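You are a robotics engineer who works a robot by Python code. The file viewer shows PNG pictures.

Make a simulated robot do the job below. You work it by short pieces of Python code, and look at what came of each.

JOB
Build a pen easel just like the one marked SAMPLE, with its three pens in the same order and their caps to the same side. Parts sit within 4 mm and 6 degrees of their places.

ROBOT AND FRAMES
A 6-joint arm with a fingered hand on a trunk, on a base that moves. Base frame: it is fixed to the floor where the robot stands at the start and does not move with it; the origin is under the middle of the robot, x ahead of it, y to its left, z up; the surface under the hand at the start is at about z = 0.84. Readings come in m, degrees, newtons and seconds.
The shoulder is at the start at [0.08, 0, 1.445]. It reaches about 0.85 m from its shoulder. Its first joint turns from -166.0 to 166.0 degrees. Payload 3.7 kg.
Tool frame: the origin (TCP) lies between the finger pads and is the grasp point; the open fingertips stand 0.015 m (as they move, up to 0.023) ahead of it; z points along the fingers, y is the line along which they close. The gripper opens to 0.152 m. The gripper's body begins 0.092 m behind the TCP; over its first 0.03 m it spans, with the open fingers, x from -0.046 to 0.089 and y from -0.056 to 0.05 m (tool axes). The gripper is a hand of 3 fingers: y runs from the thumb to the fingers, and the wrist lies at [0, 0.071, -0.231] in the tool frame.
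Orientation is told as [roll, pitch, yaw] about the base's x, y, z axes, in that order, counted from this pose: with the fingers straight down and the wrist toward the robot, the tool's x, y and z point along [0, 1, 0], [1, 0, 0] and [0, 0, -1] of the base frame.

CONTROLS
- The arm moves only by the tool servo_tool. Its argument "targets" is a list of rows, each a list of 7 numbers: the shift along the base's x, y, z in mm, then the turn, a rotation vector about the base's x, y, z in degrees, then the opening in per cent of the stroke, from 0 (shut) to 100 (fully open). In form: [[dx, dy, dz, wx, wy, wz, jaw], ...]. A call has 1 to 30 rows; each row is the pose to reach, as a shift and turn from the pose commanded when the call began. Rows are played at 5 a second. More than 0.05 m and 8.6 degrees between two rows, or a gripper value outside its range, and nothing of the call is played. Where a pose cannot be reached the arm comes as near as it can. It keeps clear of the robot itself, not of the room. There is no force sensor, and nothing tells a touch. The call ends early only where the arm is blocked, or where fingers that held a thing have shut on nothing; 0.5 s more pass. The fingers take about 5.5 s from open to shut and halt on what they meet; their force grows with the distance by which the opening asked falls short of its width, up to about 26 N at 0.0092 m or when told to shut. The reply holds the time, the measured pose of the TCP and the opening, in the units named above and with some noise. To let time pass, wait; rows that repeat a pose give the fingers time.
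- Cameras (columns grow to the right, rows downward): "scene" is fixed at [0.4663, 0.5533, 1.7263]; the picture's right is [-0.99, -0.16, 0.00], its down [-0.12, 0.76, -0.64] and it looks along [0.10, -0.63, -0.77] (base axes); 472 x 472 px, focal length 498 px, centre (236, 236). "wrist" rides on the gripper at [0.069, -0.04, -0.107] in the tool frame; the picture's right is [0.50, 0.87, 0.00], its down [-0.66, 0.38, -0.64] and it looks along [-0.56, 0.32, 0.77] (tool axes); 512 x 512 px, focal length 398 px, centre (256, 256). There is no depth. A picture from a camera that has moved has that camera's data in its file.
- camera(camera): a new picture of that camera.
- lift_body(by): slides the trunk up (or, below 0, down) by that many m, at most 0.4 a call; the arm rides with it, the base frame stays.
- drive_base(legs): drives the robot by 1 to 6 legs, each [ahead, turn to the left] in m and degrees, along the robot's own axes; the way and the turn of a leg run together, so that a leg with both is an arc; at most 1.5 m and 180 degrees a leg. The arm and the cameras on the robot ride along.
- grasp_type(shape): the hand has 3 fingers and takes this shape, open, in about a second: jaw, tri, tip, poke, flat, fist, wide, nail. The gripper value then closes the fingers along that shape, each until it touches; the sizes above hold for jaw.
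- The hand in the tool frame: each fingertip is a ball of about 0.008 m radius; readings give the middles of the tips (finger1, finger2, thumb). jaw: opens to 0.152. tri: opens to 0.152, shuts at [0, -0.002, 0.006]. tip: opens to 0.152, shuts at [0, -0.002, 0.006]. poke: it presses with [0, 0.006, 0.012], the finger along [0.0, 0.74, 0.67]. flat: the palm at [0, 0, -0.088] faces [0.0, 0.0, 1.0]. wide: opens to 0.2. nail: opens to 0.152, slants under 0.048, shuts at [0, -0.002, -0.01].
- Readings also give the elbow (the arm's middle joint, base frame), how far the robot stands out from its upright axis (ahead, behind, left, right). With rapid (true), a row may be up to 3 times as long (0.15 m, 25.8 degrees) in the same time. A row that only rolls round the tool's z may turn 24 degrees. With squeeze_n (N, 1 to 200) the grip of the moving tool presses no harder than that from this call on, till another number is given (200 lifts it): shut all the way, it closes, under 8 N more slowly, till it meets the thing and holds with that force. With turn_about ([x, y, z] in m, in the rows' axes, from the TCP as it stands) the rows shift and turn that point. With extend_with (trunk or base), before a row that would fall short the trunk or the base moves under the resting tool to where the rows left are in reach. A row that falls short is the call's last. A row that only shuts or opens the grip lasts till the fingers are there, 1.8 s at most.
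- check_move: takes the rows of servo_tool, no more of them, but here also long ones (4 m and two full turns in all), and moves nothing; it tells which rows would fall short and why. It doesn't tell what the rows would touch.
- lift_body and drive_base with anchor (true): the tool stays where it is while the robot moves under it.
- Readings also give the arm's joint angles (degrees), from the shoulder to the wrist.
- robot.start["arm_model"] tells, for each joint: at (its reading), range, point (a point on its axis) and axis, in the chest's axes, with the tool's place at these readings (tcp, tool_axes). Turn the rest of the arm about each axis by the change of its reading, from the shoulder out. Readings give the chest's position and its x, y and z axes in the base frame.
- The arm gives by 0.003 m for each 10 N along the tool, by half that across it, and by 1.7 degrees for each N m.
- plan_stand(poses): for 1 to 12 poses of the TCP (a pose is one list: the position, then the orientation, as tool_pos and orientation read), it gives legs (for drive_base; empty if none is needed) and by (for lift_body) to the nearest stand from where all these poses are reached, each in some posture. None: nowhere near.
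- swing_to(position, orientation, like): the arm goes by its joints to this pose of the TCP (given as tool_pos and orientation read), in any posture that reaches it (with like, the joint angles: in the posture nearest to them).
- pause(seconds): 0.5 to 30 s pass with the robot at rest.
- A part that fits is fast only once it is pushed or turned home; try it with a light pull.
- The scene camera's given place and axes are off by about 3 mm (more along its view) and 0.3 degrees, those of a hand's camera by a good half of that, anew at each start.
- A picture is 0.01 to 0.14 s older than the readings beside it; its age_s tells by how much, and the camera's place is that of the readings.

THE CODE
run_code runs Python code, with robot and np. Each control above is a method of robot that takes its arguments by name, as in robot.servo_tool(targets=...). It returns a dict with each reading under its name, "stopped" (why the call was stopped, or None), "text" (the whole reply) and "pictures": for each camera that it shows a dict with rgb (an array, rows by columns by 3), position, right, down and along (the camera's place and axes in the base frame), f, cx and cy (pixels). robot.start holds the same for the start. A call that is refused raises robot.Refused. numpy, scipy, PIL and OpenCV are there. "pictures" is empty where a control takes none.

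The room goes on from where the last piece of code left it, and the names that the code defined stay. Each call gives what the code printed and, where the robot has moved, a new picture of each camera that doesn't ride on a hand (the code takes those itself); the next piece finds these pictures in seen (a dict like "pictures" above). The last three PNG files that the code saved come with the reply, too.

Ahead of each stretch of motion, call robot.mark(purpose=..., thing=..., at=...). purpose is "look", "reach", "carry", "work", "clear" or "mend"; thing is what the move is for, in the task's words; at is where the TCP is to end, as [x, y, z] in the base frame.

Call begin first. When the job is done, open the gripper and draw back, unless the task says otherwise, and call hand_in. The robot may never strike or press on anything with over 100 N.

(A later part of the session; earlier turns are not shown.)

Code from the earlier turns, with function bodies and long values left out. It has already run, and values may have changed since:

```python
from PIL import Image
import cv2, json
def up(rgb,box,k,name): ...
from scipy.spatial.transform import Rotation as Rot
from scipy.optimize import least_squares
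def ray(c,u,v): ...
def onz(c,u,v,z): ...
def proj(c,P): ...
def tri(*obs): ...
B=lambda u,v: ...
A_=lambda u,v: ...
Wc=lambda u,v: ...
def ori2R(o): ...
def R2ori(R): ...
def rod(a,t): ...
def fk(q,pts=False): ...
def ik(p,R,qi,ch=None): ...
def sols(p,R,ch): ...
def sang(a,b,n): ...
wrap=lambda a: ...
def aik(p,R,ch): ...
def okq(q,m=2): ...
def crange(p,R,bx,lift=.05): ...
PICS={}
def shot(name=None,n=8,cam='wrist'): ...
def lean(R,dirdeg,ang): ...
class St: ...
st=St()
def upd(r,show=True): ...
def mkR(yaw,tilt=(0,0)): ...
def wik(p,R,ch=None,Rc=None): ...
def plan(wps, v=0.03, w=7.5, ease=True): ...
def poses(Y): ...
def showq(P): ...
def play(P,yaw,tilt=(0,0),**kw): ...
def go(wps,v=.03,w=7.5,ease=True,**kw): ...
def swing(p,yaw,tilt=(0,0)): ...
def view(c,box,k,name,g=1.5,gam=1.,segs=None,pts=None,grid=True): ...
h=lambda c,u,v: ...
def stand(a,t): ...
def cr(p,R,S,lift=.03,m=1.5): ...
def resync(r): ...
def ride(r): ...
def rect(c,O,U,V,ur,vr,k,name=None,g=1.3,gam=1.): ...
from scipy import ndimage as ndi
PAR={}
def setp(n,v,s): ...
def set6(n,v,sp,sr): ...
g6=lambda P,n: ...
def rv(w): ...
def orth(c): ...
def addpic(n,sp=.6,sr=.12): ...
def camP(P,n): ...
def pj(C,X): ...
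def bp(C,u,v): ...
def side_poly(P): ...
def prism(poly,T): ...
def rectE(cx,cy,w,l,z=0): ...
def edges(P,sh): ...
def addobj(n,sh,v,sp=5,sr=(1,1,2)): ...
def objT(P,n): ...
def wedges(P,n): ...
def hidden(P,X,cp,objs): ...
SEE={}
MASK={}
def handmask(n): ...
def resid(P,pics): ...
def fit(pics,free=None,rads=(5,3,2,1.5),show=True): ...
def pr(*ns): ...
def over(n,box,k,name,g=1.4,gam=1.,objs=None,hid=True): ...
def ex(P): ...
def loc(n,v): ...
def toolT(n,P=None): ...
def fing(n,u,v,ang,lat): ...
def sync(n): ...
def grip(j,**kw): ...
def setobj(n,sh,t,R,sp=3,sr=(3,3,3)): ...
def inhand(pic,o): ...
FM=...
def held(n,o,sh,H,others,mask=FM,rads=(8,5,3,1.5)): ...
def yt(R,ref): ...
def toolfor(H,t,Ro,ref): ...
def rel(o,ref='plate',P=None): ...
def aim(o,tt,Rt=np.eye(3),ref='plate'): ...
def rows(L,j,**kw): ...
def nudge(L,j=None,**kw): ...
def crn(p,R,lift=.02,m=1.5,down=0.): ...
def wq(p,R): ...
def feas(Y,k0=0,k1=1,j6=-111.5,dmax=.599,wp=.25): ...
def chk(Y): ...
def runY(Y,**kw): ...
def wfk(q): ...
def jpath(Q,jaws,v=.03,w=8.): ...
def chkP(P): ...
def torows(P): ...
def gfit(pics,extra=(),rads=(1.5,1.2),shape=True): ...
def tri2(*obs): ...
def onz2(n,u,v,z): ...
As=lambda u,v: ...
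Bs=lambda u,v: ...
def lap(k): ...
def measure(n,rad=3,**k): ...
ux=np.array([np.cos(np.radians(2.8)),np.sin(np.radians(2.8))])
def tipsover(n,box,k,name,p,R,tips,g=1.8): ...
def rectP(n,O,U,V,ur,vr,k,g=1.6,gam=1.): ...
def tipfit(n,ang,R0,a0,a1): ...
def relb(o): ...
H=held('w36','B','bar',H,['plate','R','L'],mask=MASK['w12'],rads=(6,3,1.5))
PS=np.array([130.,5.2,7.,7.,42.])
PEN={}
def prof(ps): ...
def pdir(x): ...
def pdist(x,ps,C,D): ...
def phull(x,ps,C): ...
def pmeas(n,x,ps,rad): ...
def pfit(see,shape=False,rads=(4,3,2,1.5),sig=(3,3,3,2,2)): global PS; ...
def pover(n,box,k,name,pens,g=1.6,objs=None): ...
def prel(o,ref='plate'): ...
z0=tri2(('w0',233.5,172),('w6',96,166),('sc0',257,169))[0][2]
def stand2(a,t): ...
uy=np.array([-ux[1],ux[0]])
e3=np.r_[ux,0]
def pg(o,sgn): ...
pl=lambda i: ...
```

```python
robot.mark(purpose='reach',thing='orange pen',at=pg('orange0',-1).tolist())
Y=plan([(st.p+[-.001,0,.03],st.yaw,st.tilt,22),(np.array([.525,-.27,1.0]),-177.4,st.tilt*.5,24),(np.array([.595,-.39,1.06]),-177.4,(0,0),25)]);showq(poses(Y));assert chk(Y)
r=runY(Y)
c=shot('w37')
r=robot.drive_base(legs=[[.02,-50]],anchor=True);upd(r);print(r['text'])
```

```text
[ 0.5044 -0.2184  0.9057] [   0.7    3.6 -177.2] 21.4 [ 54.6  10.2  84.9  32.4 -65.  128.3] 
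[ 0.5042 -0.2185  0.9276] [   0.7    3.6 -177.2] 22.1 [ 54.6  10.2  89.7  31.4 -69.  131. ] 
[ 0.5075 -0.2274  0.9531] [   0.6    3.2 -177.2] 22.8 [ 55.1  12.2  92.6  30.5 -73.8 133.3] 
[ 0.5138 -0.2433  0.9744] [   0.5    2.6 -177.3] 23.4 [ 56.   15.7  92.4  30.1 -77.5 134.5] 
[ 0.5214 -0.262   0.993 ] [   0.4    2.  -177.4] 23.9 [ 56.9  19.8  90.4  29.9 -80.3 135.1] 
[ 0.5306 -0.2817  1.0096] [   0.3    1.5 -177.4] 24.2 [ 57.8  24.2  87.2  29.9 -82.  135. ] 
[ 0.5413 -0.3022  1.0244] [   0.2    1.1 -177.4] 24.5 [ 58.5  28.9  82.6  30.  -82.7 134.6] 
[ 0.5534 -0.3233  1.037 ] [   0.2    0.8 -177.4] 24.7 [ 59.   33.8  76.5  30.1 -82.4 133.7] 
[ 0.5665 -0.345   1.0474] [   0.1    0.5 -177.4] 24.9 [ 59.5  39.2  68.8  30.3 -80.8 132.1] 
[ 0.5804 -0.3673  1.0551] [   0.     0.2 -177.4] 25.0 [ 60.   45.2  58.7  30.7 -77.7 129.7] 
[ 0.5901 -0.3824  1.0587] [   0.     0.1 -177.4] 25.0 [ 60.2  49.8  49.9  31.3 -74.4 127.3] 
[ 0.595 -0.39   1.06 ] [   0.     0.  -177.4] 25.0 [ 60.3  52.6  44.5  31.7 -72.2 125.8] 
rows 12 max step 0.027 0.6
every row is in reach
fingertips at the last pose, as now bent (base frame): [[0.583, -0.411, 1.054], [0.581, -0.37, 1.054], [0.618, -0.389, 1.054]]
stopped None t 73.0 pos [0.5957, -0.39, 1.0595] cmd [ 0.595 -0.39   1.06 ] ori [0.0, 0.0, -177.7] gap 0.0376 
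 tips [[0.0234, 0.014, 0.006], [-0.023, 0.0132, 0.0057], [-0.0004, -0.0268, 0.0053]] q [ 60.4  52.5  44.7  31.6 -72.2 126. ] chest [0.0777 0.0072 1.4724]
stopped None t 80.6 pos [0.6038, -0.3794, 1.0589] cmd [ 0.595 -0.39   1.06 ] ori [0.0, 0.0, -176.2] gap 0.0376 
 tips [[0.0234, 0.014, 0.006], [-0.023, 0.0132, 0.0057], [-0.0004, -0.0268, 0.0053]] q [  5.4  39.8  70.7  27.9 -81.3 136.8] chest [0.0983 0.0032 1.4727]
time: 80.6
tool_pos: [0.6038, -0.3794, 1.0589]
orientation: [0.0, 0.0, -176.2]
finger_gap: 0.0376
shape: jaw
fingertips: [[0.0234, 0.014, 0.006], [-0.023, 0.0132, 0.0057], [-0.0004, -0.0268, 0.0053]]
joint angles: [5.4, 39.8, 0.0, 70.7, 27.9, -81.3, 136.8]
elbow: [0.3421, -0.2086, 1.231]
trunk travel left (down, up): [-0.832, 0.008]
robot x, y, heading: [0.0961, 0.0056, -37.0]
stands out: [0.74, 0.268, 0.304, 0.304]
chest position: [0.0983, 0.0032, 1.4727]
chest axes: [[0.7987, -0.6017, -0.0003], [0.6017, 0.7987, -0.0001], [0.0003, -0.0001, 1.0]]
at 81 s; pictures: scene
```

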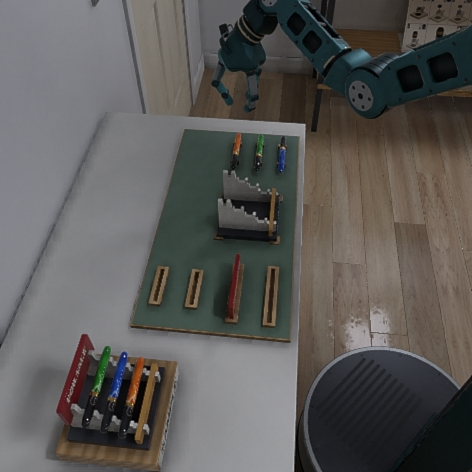

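```python
resync(r);st.tilt=np.zeros(2)
c=shot('w38')
r=robot.lift_body(by=-.142);ride(r)
c=shot('w39')
for n in ('w37','w38','w39'): addpic(n);SEE[n]=['plate','R','L','B'];MASK[n]=MASK['w12']+[FM[3],[(225,320),(280,320),(285,470),(220,470)]]
fit(['w37','w38','w39'],free=['w37','w38','w39'],rads=(5,3,1.5));pr('w37','w38','w39')
P3=['blue0','green0','orange0']
pfit({'w0':P3,'w6':P3[:2],'w37':P3,'w38':P3,'w39':P3[1:]},shape=True,sig=(2,3,2,1,.3))
pover('w38',(0,0,512,512),2,'a.png',P3,1.4,True);pover('w39',(0,0,512,512),2,'b.png',P3[1:],1.4,True)
```

```text
stopped None t 82.8 pos [0.6038, -0.3788, 0.9198] cmd [ 0.6028 -0.3787  0.9154] ori [0.0, 0.0, -176.2] gap 0.0376 
 tips [[0.0234, 0.014, 0.006], [-0.023, 0.0132, 0.0057], [-0.0004, -0.0268, 0.0053]] q [  5.4  39.9  70.9  27.9 -81.6 137. ] chest [0.097  0.0038 1.329 ]
{('w37', 'plate'): (65, 0.08), ('w37', 'R'): (104, 0.2), ('w37', 'L'): (157, 0.22), ('w37', 'B'): (58, 0.16), ('w38', 'plate'): (71, 0.08), ('w38', 'R'): (120, 0.19), ('w38', 'L'): (167, 0.26), ('w38', 'B'): (51, 0.18), ('w39', 'plate'): (47, 0.1), ('w39', 'R'): (231, 0.28), ('w39', 'L'): (139, 0.23), ('w39', 'B'): (58, 0.17)}

 w37 [-0.77  0.38 -0.76 -0.1  -0.1  -0.  ] +- [0.36 0.35 0.26 0.05 0.06 0.05] 
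 w38 [ 0.31  0.16  0.34 -0.14  0.12  0.11] +- [0.35 0.34 0.25 0.05 0.06 0.05] 
 w39 [-0.08  0.68 -0.85  0.03  0.01  0.12] +- [0.18 0.15 0.14 0.04 0.04 0.04] 
blue0 [ 507.54 -430.16  864.66    2.77    0.65] +- [0.05 0.2  0.14 0.06 0.16]
green0 [ 566.95 -430.04  864.08    2.5     0.04] +- [0.03 0.17 0.09 0.05 0.13]
orange0 [ 626.54 -426.95  864.11    2.56   -0.21] +- [0.04 0.2  0.15 0.07 0.2 ]
shape [134.86   5.18   7.04   7.18  52.18]
[('w0', 'blue0', 208, 0.24), ('w0', 'green0', 186, 0.28), ('w0', 'orange0', 191, 0.24), ('w6', 'blue0', 49, 0.2), ('w6', 'green0', 109, 0.36), ('w37', 'blue0', 212, 0.41), ('w37', 'green0', 155, 0.39), ('w37', 'orange0', 81, 0.32), ('w38', 'blue0', 212, 0.27), ('w38', 'green0', 149, 0.24), ('w38', 'orange0', 75, 0.34), ('w39', 'green0', 131, 0.16), ('w39', 'orange0', 97, 0.13)]
at 83 s; pictures: scene, a.png, b.png
```

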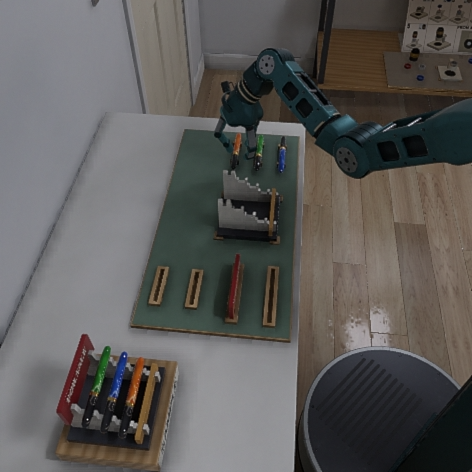

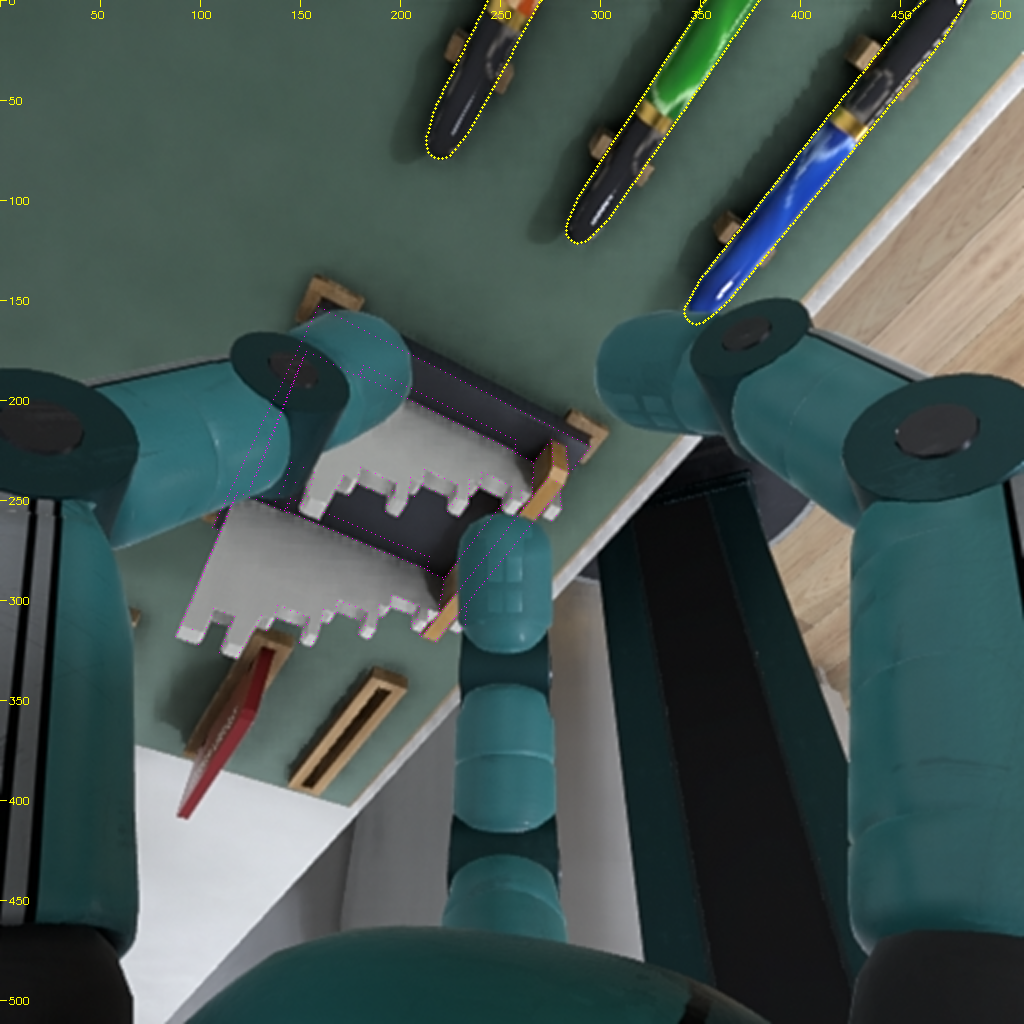

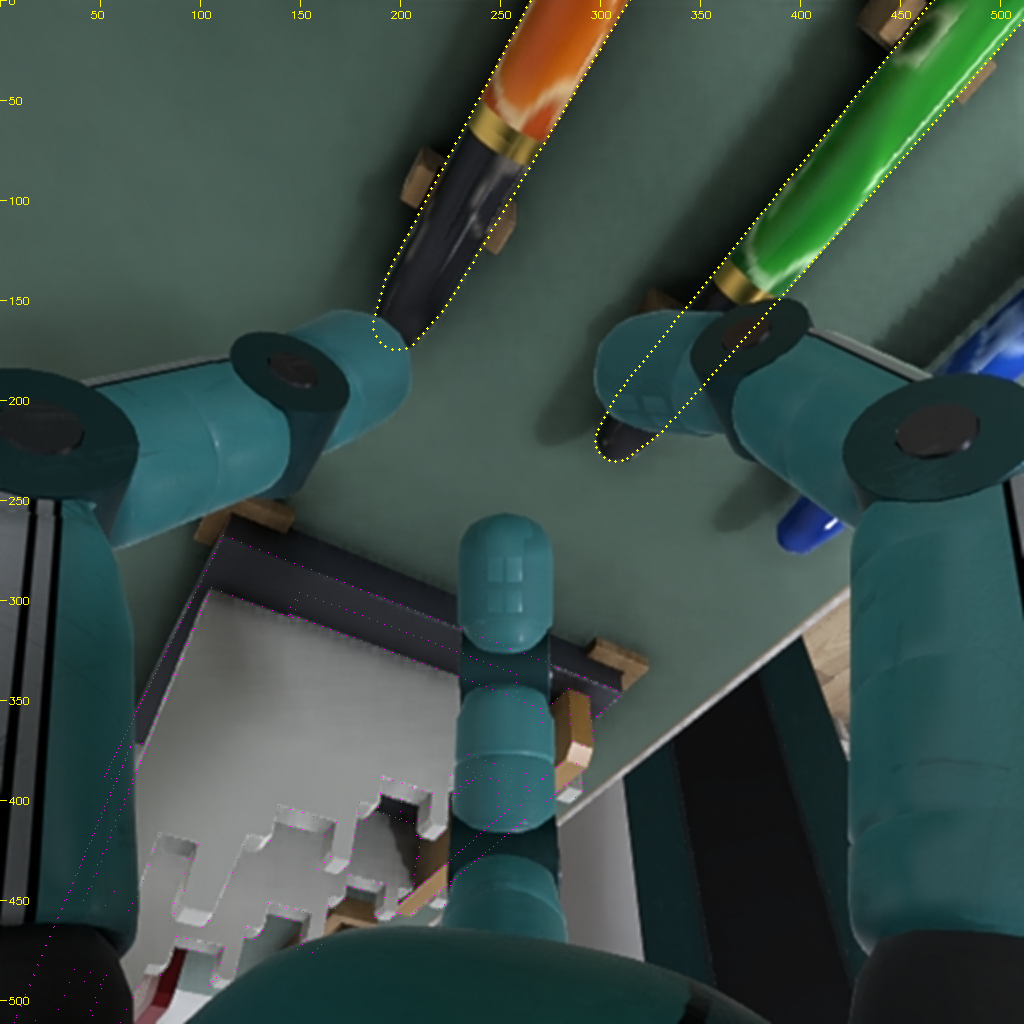

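```python
for o in ((('w39',208.5,94),('w38',226.5,24),('w0',284.5,222.5)),(('w39',247,117),('w38',250,39),('w0',268,215))):
    X,e=tri2(*o);print(rv([0,0,-2.6])@(X-PEN['orange0'][:3]),e)
sync('w39');print(st.p)
go_=np.r_[PEN['orange0'][:2]/1000,.8725]-e3*.0065
Y=plan([(go_+[0,0,.021],-177.4,(0,0),25)],v=.02);showq(poses(Y)[-1:]);print(wik(go_,mkR(-177.4)));assert chk(Y)
r=runY(Y)
def penshot(n,pens,others=('plate','R','B'),mask=None):
    shot(n);addpic(n);SEE[n]=list(others);MASK[n]=MASK['w39'] if mask is None else mask
    if others: fit([n],free=[n],rads=(5,3,1.5),show=False)
    p,R=toolT(n);print('tool',p,R2ori(R))
    if pens: pfit({n:pens},sig=(2,2,.7,1,.2),rads=(6,4,2,1.5))
    return p,R
p,R=penshot('w40',['orange0'])
pover('w40',(0,0,512,512),2,'a.png',P3[1:],1.4,True)
```

```text
[10.0257 34.3274 -2.71  ] [[-1.0, -0.4], [0.5, 0.2], [-0.1, -0.0]]
[-8.2963 34.2585 -3.61  ] [[-0.0, -0.9], [0.6, 0.7], [0.4, 0.1]]
[ 0.6044 -0.379   0.9201]
[ 0.62   -0.4273  0.8935] [   0.     0.  -177.4] 25.0 [  7.9  50.   44.8  30.6 -68.4 127.9] 
[  7.8618  50.7344  38.8013  31.8348 -63.8353 124.865 ]
rows 5 max step 0.018 0.4
every row is in reach
fingertips at the last pose, as now bent (base frame): [[0.607, -0.451, 0.886], [0.605, -0.405, 0.886], [0.646, -0.426, 0.886]]
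stopped None t 84.2 pos [0.6186, -0.4278, 0.8904] cmd [ 0.62   -0.4273  0.8935] ori [-0.2, 0.4, -177.2] gap 0.0376 
 tips [[0.0234, 0.014, 0.006], [-0.023, 0.0132, 0.0057], [-0.0004, -0.0268, 0.0053]] q [  8.2  49.6  45.2  31.2 -68.5 127.4] chest [0.0971 0.0037 1.329 ]
tool [ 617.8677 -426.5981  891.2118] [  -0.2894    0.1588 -177.3396]
orange0 [ 626.09 -428.75  863.92    2.49   -0.07] +- [0.06 0.13 0.26 0.05 0.18]
[('w40', 'orange0', 234, 0.22)]
at 84 s; pictures: scene, a.png
```

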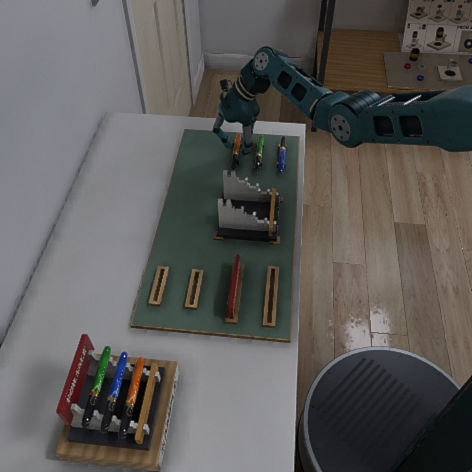

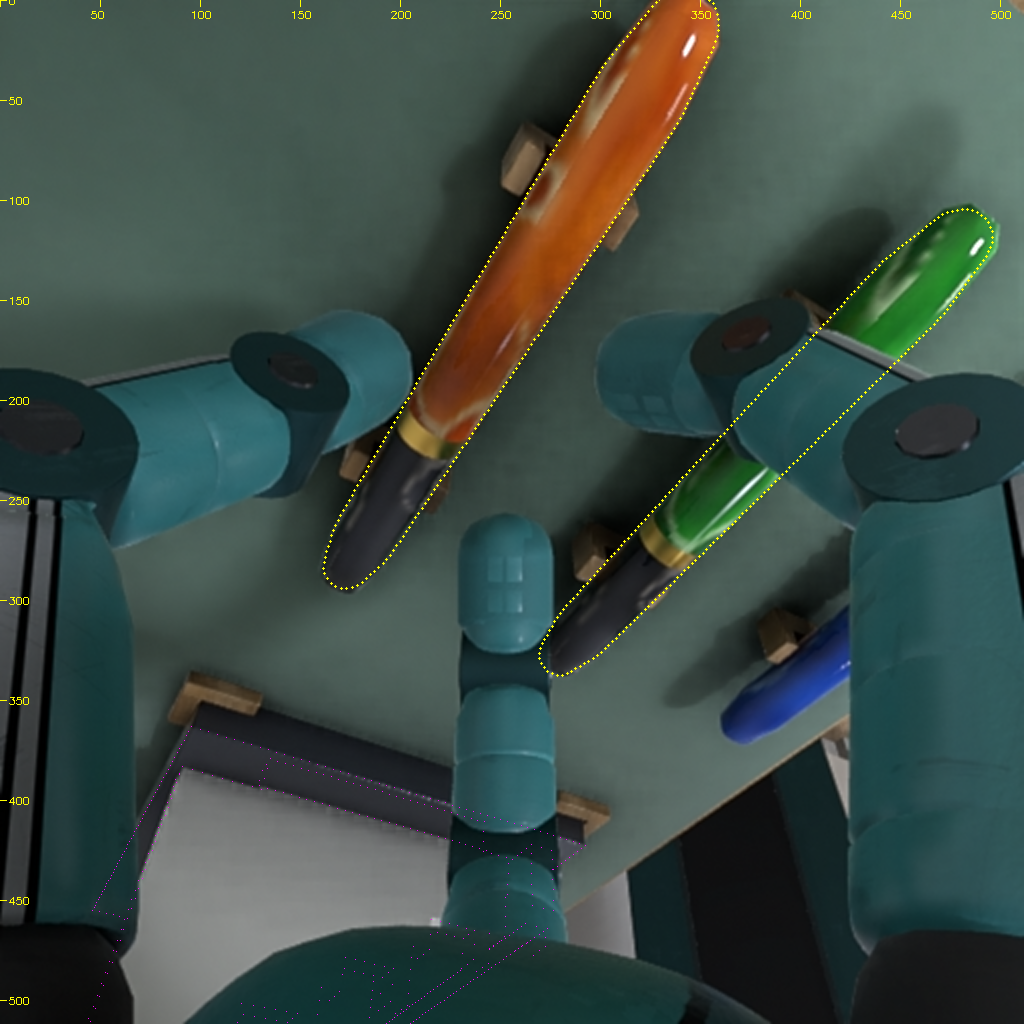

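```python
pfit({'w0':P3,'w6':P3[:2],'w38':P3,'w39':P3[1:],'w40':P3,'sc0':['sO','sB','sG'],'w3':['sO'],'w13':['sO']},shape=True,sig=(2,3,1,1,.1))
for o in ('sO','sB','sG'): print(o,prel(o,'smpP'))
pfit({'w40':['orange0']},sig=(2,2,.3,1,.1),rads=(4,2,1.5))
sync('w40')
go_=np.r_[PEN['orange0'][:2]/1000,.8725]-e3*.0058;print(go_-st.p)
r=go([(go_,-177.45,(0,0),25)],v=.012)
p,R=penshot('w41',['orange0']);print('pen in hand',R.T@(PEN['orange0'][:3]-p))
pover('w41',(100,0,420,350),3,'a.png',['orange0'],1.4)
```

```text
blue0 [ 507.51 -430.78  864.18    2.65    0.66] +- [0.05 0.16 0.12 0.06 0.09]
green0 [ 567.05 -430.3   864.14    2.44    0.04] +- [0.03 0.09 0.07 0.05 0.07]
orange0 [ 626.49 -428.16  864.92    2.22   -0.07] +- [0.03 0.12 0.11 0.03 0.09]
sB [716.43 271.35 939.7    2.94  -0.03] +- [0.33 0.6  0.97 0.18 0.1 ]
sG [742.81 271.29 955.42   2.71   0.01] +- [0.36 0.54 0.96 0.17 0.1 ]
sO [690.56 268.56 923.72   2.73  -0.19] +- [0.05 0.23 0.08 0.07 0.07]
shape [135.37   5.52   6.97   7.18  53.22]
[('w0', 'blue0', 209, 0.22), ('w0', 'green0', 186, 0.24), ('w0', 'orange0', 185, 0.28), ('w6', 'blue0', 49, 0.16), ('w6', 'green0', 108, 0.43), ('w38', 'blue0', 211, 0.34), ('w38', 'green0', 148, 0.21), ('w38', 'orange0', 74, 0.36), ('w39', 'green0', 128, 0.19), ('w39', 'orange0', 94, 0.21), ('w40', 'blue0', 42, 0.55), ('w40', 'green0', 159, 0.25), ('w40', 'orange0', 228, 0.25), ('sc0', 'sO', 140, 0.23), ('sc0', 'sB', 143, 0.23), ('sc0', 'sG', 140, 0.2), ('w3', 'sO', 144, 0.2), ('w13', 'sO', 147, 0.2)]
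sO (array([-30.07,  -0.72,  34.04]), np.float64(-0.2), np.float64(-0.19))
sB (array([-4.09,  0.74, 50.01]), np.float64(0.02), np.float64(-0.03))
sG (array([22.25, -0.66, 65.73]), np.float64(-0.21), np.float64(0.01))
orange0 [ 626.21 -428.51  864.48    2.5    -0.09] +- [0.05 0.14 0.17 0.04 0.09]
[('w40', 'orange0', 235, 0.23)]
[ 0.0026 -0.0022 -0.0187]
stopped None t 85.2 pos [0.6213, -0.4298, 0.8736] cmd [ 0.6204 -0.4288  0.8725] ori [0.3, 0.0, -177.3] gap 0.0376 
 tips [[0.0234, 0.014, 0.006], [-0.023, 0.0132, 0.0057], [-0.0004, -0.0268, 0.0053]] q [  7.9  51.2  37.8  32.  -63.3 124.2] chest [0.097  0.0038 1.329 ]
tool [ 621.7865 -430.3545  873.4807] [   0.2203   -0.1186 -177.2268]
orange0 [ 627.13 -430.01  864.7     2.73   -0.05] +- [0.06 0.08 0.18 0.05 0.15]
[('w41', 'orange0', 248, 0.2)]
pen in hand [-0.1215 -5.3727  8.7717]
at 85 s; pictures: scene, a.png
```

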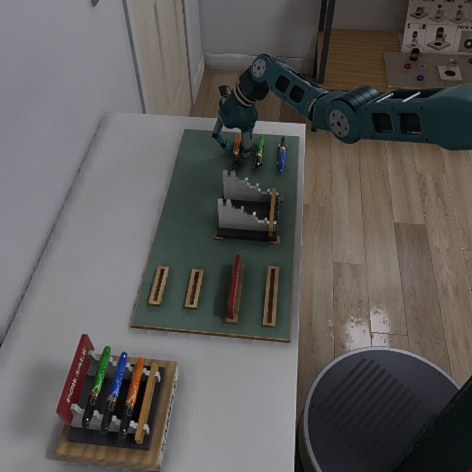

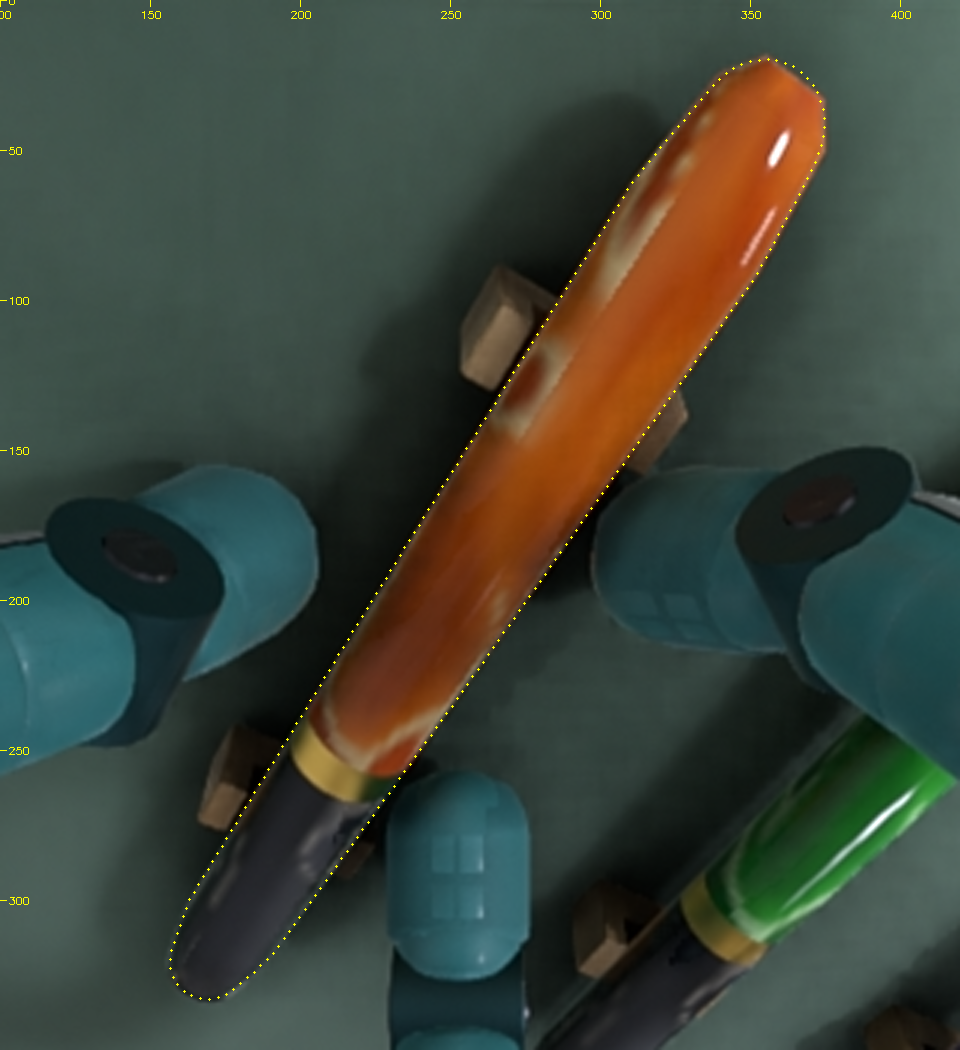

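```python
p=st.p+[0,0,-.0008]
r=play([(p,st.R,21.5),(p,st.R,12.6)],st.yaw,st.tilt,squeeze_n=8)
robot.mark(purpose='carry',thing='orange pen',at=pl(0).tolist())
r=go([(st.p+[0,0,.014],st.yaw,st.tilt,st.jaw)],v=.009)
def penheld(n,o,h,others=('plate','R','L','B'),mask=None,sig=(2,2,1.5,2,2)):
    p,R=penshot(n,[],others,mask);d=R@h[1];d*=np.sign(d[1])
    PEN[o]=np.r_[p+R@h[0],np.degrees(np.arctan2(-d[0],d[1])),np.degrees(np.arcsin(d[2]))];pfit({n:[o]},sig=sig,rads=(6,4,2,1.5))
    h=(R.T@(PEN[o][:3]-p),R.T@pdir(PEN[o]));print('in hand',h,'rel',prel(o));return h
hp=penheld('w42','oA',(np.array([0,-5.2,8.]),np.array([1.,0,0])),('plate','R'))
pover('w42',(100,0,420,350),3,'a.png',['oA'],1.4)
```

```text
stopped None t 86.9 pos [0.6202, -0.4302, 0.8727] cmd [ 0.6204 -0.4288  0.8717] ori [0.3, 0.1, -177.3] gap 0.0213 
 tips [[0.0128, 0.008, 0.0048], [-0.0131, 0.0081, 0.0042], [0.0, -0.017, 0.0054]] q [  7.9  51.2  37.6  32.  -63.  124.1] chest [0.0971 0.0037 1.329 ]
stopped None t 88.2 pos [0.6213, -0.4304, 0.8863] cmd [ 0.6204 -0.4288  0.8857] ori [0.3, 0.1, -177.3] gap 0.0207 
 tips [[0.0128, 0.008, 0.0048], [-0.0142, 0.008, 0.0051], [0.0, -0.017, 0.0054]] q [  7.9  50.7  41.5  31.2 -65.9 126.1] chest [0.0971 0.0037 1.329 ]
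tool [ 622.2583 -430.0738  885.6887] [   0.3748    0.0015 -177.234 ]
oA [ 628.18 -428.58  878.23    3.19   -1.71] +- [0.07 0.07 0.21 0.07 0.2 ]
[('w42', 'oA', 207, 0.25)]
in hand (array([-1.255 , -5.9822,  7.4483]), array([-0.9997,  0.0073,  0.0232])) rel (array([  55.59, -215.79,   15.79]), np.float64(0.42), np.float64(-1.71))
at 88 s; pictures: scene, a.png
```

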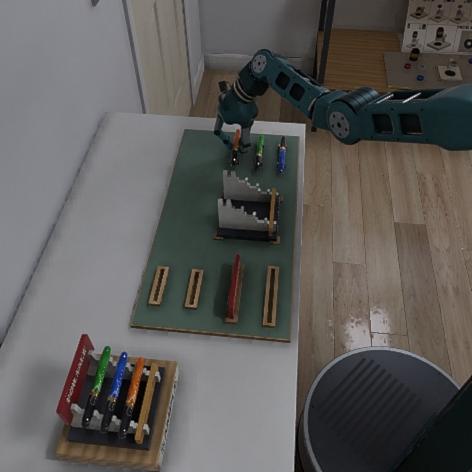

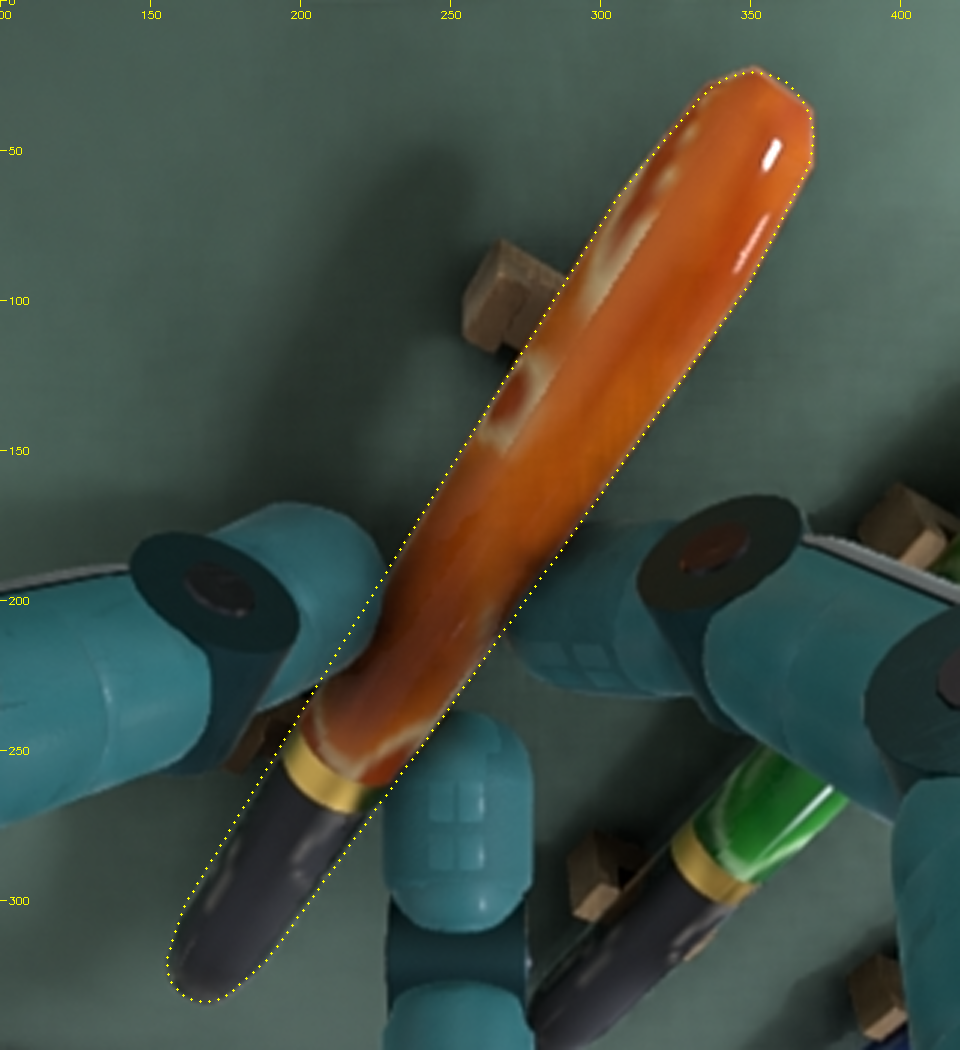

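```python
def penpose(h,tt,yaw,ln):
    R=mkR(yaw,uy*ln);d=R@h[1];tg=objT(PAR,'plate')[1][:,1];d=d*np.sign(d@tg);ax=np.cross(d,tg)
    R=Rot.from_rotvec(ax).as_matrix()@R;p=loc('plate',tt)-R@h[0]/1000;y,tl=yt(R,yaw);return p,y,tl
p,y,tl=penpose(hp,[-29.7,0,34+17],-177.2,14);print(p,y,tl)
Y=plan([(np.array([.57,-.385,.942]),y,tl*.4,st.jaw),(np.array([.53,-.29,.957]),y,tl*.9,st.jaw),(p+[0,-.008,.026],y,tl,st.jaw),(p,y,tl,st.jaw)],v=.025);showq(poses(Y));assert chk(Y)
r=runY(Y)
hp=penheld('w43','oB',hp)
pover('w43',(0,0,512,400),2,'a.png',['oB'],1.4,True)
```

```text
[ 0.5286 -0.2187  0.9221] -177.82101887865466 [ 0.6718 14.0409]
[ 0.615  -0.426   0.8928] [  -0.    -0.5 -177.5] 12.6 [  8.   49.1  46.9  30.  -69.7 128.6] 
[ 0.6043 -0.4194  0.9068] [  -0.1   -1.6 -177.6] 12.6 [  8.   46.6  55.1  28.3 -75.5 132. ] 
[ 0.5911 -0.4087  0.923 ] [  -0.3   -3.  -177.7] 12.6 [  7.7  44.2  63.9  26.6 -82.  135.5] 
[ 0.5778 -0.3949  0.9366] [  -0.4   -4.6 -177.8] 12.6 [  7.2  42.1  71.6  25.1 -87.9 138.7] 
[ 0.5646 -0.3773  0.9446] [  -0.6   -6.4 -177.8] 12.6 [  6.2  39.7  78.4  23.6 -93.1 141.4] 
[ 0.5527 -0.3577  0.9496] [  -0.7   -8.2 -177.8] 12.6 [  4.9  37.5  84.4  22.1 -97.6 144. ] 
[ 0.5424 -0.3369  0.9533] [  -0.9   -9.9 -177.7] 12.6 [   3.2   35.4   89.7   20.8 -101.6  146.4] 
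[ 0.5343 -0.315   0.9559] [  -1.   -11.4 -177.7] 12.6 [   1.3   33.4   94.4   19.4 -104.9  148.8] 
[ 0.5301 -0.292   0.957 ] [  -1.1  -12.5 -177.7] 12.6 [  -1.2   31.6   98.2   18.1 -107.2  151.2] 
[ 0.5293 -0.2685  0.9561] [  -1.2  -13.2 -177.7] 12.6 [  -3.9   29.9  101.3   16.8 -108.6  153.7] 
[ 0.5289 -0.2452  0.9534] [  -1.2  -13.7 -177.7] 12.6 [  -6.8   28.2  103.9   15.5 -109.3  156.1] 
[ 0.5286 -0.2241  0.9448] [  -1.2  -14.  -177.7] 12.6 [  -9.4   26.1  105.5   14.2 -108.6  158. ] 
[ 0.5286 -0.2197  0.9299] [  -1.2  -14.  -177.7] 12.6 [ -10.    24.5  104.6   13.8 -106.   157.8] 
[ 0.5286 -0.2187  0.9221] [  -1.2  -14.  -177.7] 12.6 [ -10.1   23.7  103.9   13.6 -104.6  157.5] 
rows 14 max step 0.023 1.8
every row is in reach
fingertips at the last pose, as now bent (base frame): [[0.521, -0.233, 0.919], [0.52, -0.206, 0.92], [0.546, -0.219, 0.912]]
stopped None t 91.5 pos [0.5307, -0.2207, 0.9231] cmd [ 0.5286 -0.2187  0.9221] ori [-1.0, -14.3, -177.5] gap 0.0216 
 tips [[0.0128, 0.008, 0.0048], [-0.0137, 0.0075, 0.0043], [0.0, -0.017, 0.0054]] q [ -10.3   24.2  103.4   13.3 -104.8  157.3] chest [0.0969 0.0038 1.329 ]
tool [ 530.0139 -219.6331  922.6177] [  -1.1895  -13.9578 -177.3964]
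oB [ 533.8  -218.33  914.36    3.35    0.5 ] +- [0.12 0.08 0.21 0.13 0.2 ]
[('w43', 'oB', 210, 0.23)]
in hand (array([-0.9796, -5.7192,  7.1132]), array([-0.9998,  0.0147,  0.0155])) rel (array([-28.55,  -1.24,  51.91]), np.float64(0.59), np.float64(0.5))
at 92 s; pictures: scene, a.png
```

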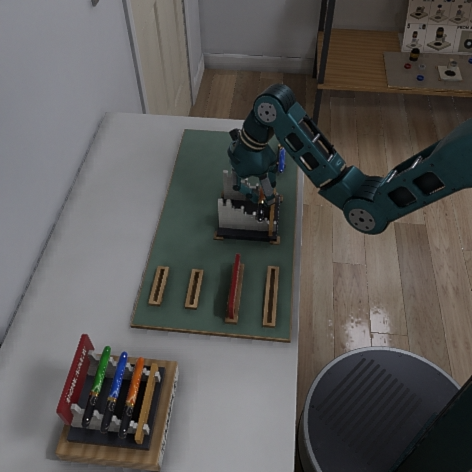

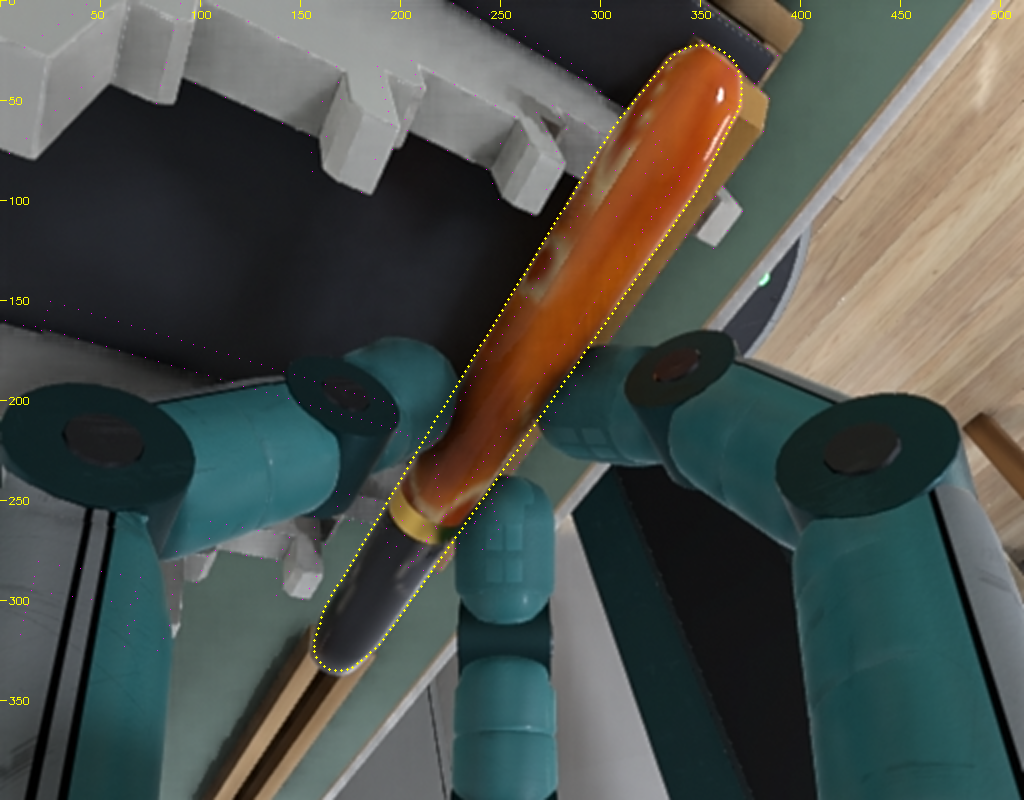

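```python
print({k:(len(v),round(float(np.median(np.abs(v))),2)) for k,v in resid(PAR,['w43']).items()})
def paim(o,tt):
    x=PEN[o];D=Rot.from_rotvec(np.cross(pdir(x),objT(PAR,'plate')[1][:,1])).as_matrix()
    p=loc('plate',tt)+D@(st.p-x[:3]/1000);y,tl=yt(D@st.R,st.yaw);return p,y,tl
r=go([(*paim('oB',[-29.7,0,44]),st.jaw),(*paim('oB',[-29.7,0,34.0]),st.jaw)],v=.007)
hp=penheld('w44','oC',hp)
pover('w44',(100,0,420,350),3,'a.png',['oC'],1.4,True)
```

```text
{('w43', 'plate'): (17, 0.23), ('w43', 'R'): (272, 0.42), ('w43', 'L'): (72, 0.71), ('w43', 'B'): (93, 0.39)}
stopped None t 93.0 pos [0.528, -0.2187, 0.9054] cmd [ 0.5274 -0.2174  0.9042] ori [-0.5, -14.2, -178.2] gap 0.0211 
 tips [[0.0128, 0.008, 0.0048], [-0.0137, 0.0075, 0.0043], [0.0, -0.017, 0.0054]] q [ -10.6   22.1  102.4   12.4 -101.4  157. ] chest [0.097  0.0039 1.329 ]
tool [ 529.3916 -217.9434  905.4167] [  -0.4866  -14.2754 -178.205 ]
oC [ 533.53 -216.91  897.63    2.4     0.16] +- [0.13 0.08 0.21 0.13 0.21]
[('w44', 'oC', 197, 0.25)]
in hand (array([-0.8444, -5.9576,  6.5261]), array([-0.9999,  0.011 ,  0.0085])) rel (array([-28.75,   0.19,  35.18]), np.float64(-0.36), np.float64(0.16))
at 93 s; pictures: scene, a.png
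```

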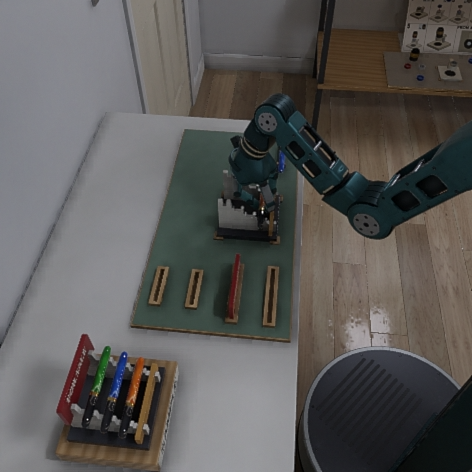

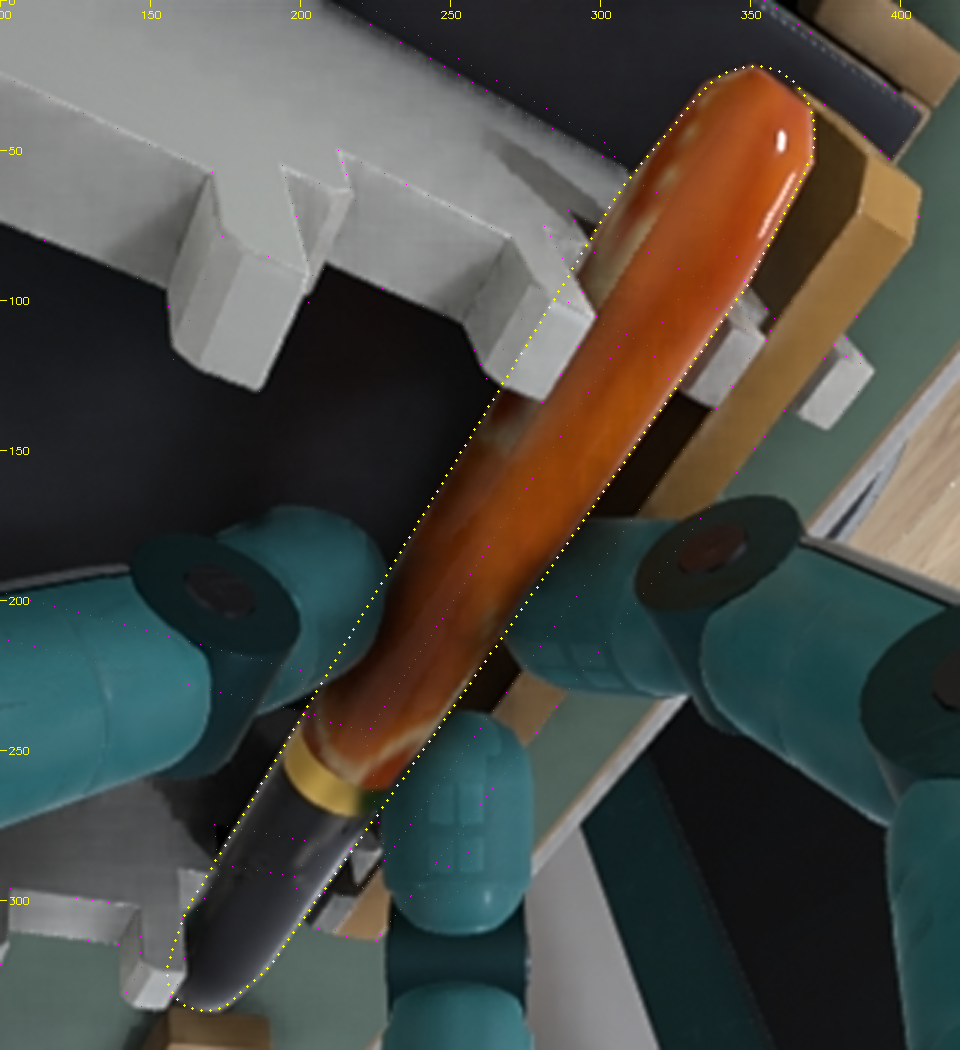

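```python
robot.mark(purpose='clear',thing='orange pen',at=(st.p-st.R[:,2]*.03).tolist())
p=st.p+[-.0003,0,-.0006]
r=play([(p,st.R,12.6),(p,st.R,22.)],st.yaw,st.tilt)
r=go([(st.p-st.R[:,2]*.028,st.yaw,st.tilt,24)],v=.014)
p,R=penshot('w45',[],('plate','R','L','B'));PEN['O']=np.r_[loc('plate',[-29.7,0,33.9])*1000,2.76,0];pfit({'w45':['O']},sig=(2,2,1,1,1));print(prel('O'))
pover('w45',(0,0,512,400),2,'a.png',['O'],1.4,True)
gbl=np.r_[PEN['blue0'][:2]/1000,.872]+e3*.0058;gbl[1]-=.001
for dz in (0,.02,.04,.06): print(wik(gbl+[0,0,dz],mkR(-117.4)))
```

```text
stopped None t 94.7 pos [0.5279, -0.218, 0.905] cmd [ 0.5271 -0.2174  0.9036] ori [-0.5, -14.2, -178.2] gap 0.0324 
 tips [[0.0211, 0.0118, 0.0058], [-0.0219, 0.0131, 0.0064], [0.0001, -0.0258, 0.0066]] q [ -10.6   22.1  102.3   12.4 -101.2  157. ] chest [0.097  0.0039 1.3291]
stopped None t 95.8 pos [0.5341, -0.219, 0.9314] cmd [ 0.5339 -0.2176  0.9308] ori [-0.5, -14.1, -178.2] gap 0.0346 
 tips [[0.0233, 0.0133, 0.0059], [-0.0219, 0.0131, 0.0064], [-0.0001, -0.0265, 0.0062]] q [ -10.9   25.   103.9   12.5 -105.5  158.2] chest [0.0971 0.0037 1.329 ]
tool [ 535.3648 -218.5273  931.0504] [  -0.4335  -13.8939 -178.3334]
O [ 533.58 -216.98  896.7     3.14   -0.87] +- [0.15 0.1  0.29 0.17 0.31]
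[('w45', 'O', 218, 0.22)]
(array([-28.7 ,   0.13,  34.25]), np.float64(0.38), np.float64(-0.87))
[  17.6333   52.5037   34.9785   36.3044 -105.0634   66.947 ]
[  17.6333   51.4796   41.5168   37.3327 -109.4791   70.4067]
[  17.6334   51.2146   46.4162   38.4434 -113.1374   73.4611]
[  17.6334   51.4252   50.3193   39.6376 -116.333    76.3134]
at 96 s; pictures: scene, a.png
```

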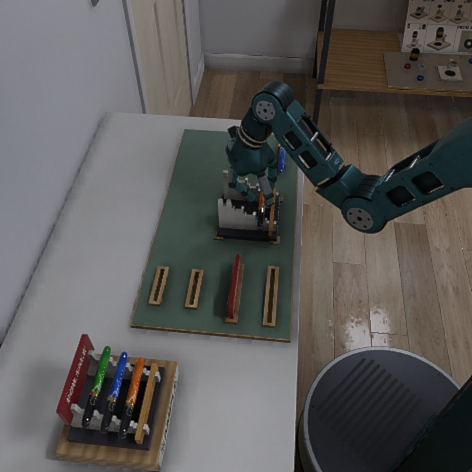

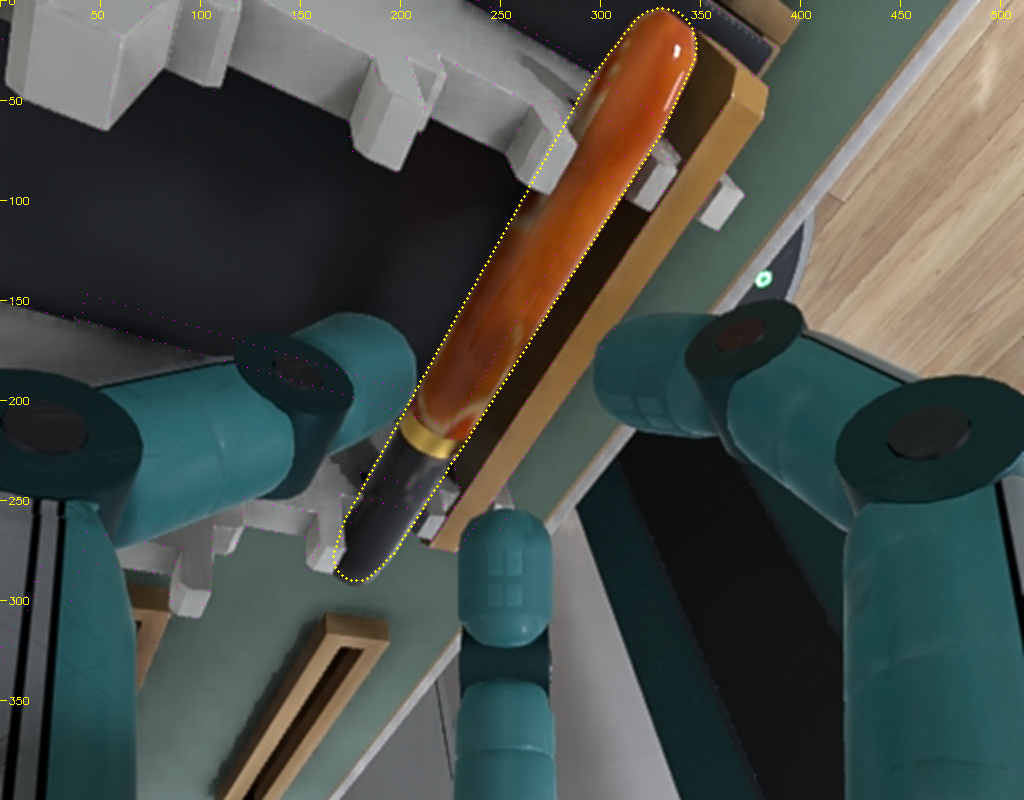

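```python
robot.mark(purpose='reach',thing='blue pen',at=gbl.tolist())
Y=plan([(np.array([.524,-.228,.954]),-177,st.tilt*.6,24),(np.array([.513,-.32,.952]),-162,st.tilt*.2,25),(np.array([.512,-.432,.925]),-145,(0,0),25)]);showq(poses(Y));assert chk(Y)
r=runY(Y)
p,R=penshot('w46',[],('plate','R','B'))
pover('w46',(0,0,512,512),2,'a.png',['blue0','green0'],1.4,True)
```

```text
[ 0.53   -0.2203  0.9413] [  -0.7  -11.7 -178. ] 24.0 [  -9.6   24.3  107.7   14.5 -106.6  158.3] 
[ 0.5221 -0.2342  0.954 ] [  -0.7   -7.4 -176. ] 24.0 [  -5.6   23.3  112.2   19.5 -107.2  155.5] 
[ 0.5171 -0.2626  0.9536] [  -0.9   -5.  -171.4] 24.4 [  -0.2   24.1  110.2   25.8 -106.8  148.6] 
[ 0.5143 -0.2913  0.9529] [  -1.    -3.7 -166.6] 24.8 [   4.3   26.1  105.9   30.9 -107.1  141.6] 
[ 0.513  -0.3202  0.952 ] [  -0.9   -2.6 -162. ] 25.0 [   8.2   28.8  100.4   35.  -107.5  134.5] 
[ 0.5126 -0.3489  0.949 ] [  -0.7   -1.6 -157.5] 25.0 [  11.5   31.8   93.8   38.2 -107.4  127.1] 
[ 0.5123 -0.3771  0.9428] [  -0.4   -0.8 -153.2] 25.0 [  14.4   35.1   85.9   40.4 -107.   119.1] 
[ 0.5121 -0.4047  0.9346] [  -0.2   -0.3 -149. ] 25.0 [  16.7   38.8   76.6   41.5 -106.1  110.7] 
[ 0.512  -0.4229  0.9283] [  -0.    -0.1 -146.3] 25.0 [  18.    41.7   69.4   41.7 -105.2  104.9] 
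[ 0.512 -0.432  0.925] [   0.    0. -145.] 25.0 [  18.6   43.4   65.3   41.6 -104.6  101.8] 
rows 10 max step 0.029 5.2
every row is in reach
fingertips at the last pose, as now bent (base frame): [[0.516, -0.459, 0.919], [0.49, -0.423, 0.919], [0.534, -0.418, 0.919]]
stopped None t 98.2 pos [0.5123, -0.4335, 0.9258] cmd [ 0.512 -0.432  0.925] ori [0.1, -0.1, -144.8] gap 0.037 
 tips [[0.0246, 0.0141, 0.0058], [-0.0229, 0.0139, 0.0062], [0.0001, -0.0265, 0.006]] q [  18.7   43.5   65.3   41.7 -104.7  101.6] chest [0.0971 0.0035 1.329 ]
Traceback (most recent call last):
  File "code75", line 5, in <module>
    p,R=penshot('w46',[],('plate','R','B'))
        ~~~~~~~^^^^^^^^^^^^^^^^^^^^^^^^^^^^
  File "code69", line 10, in penshot
    if others: fit([n],free=[n],rads=(5,3,1.5),show=False)
               ~~~^^^^^^^^^^^^^^^^^^^^^^^^^^^^^^^^^^^^^^^^
  File "code14", line 122, in fit
    res=least_squares(f,(np.array([PAR[k] for k in keys])-m)/sg,method='trf',max_nfev=12)
  File "code14", line 119, in f
    P=dict(PAR);P.update(zip(keys,m+x*sg));r=np.concatenate(list(resid(P,pics).values()))
                                             ~~~~~~~~~~~~~~^^^^^^^^^^^^^^^^^^^^^^^^^^^^^^
ValueError: need at least one array to concatenate
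at 98 s; pictures: scene
```

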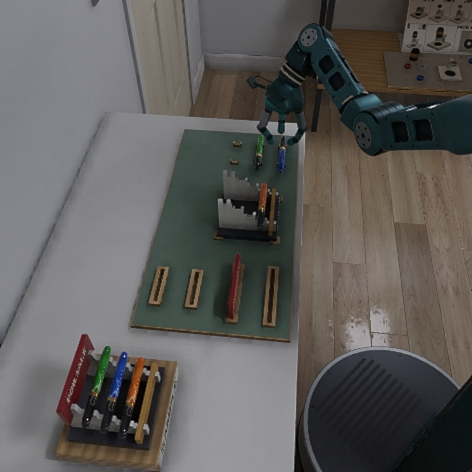

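```python
SEE['w46']=[];PEN['blue0'][4]=0;PEN['blue0'][2]=864.3
pfit({'w46':['blue0']},sig=(2,3,.5,1,.1),rads=(6,4,2,1.5));p,R=toolT('w46');print(p,R2ori(R))
pover('w46',(0,0,512,512),2,'a.png',['blue0','green0'],1.4)
```

```text
blue0 [ 507.66 -429.71  863.93    3.15    0.01] +- [0.18 0.17 0.4  0.08 0.1 ]
[('w46', 'blue0', 174, 0.2)]
[ 512.9102 -432.6256  925.6043] [   0.0339    0.0785 -144.7768]
at 98 s; pictures: a.png
```

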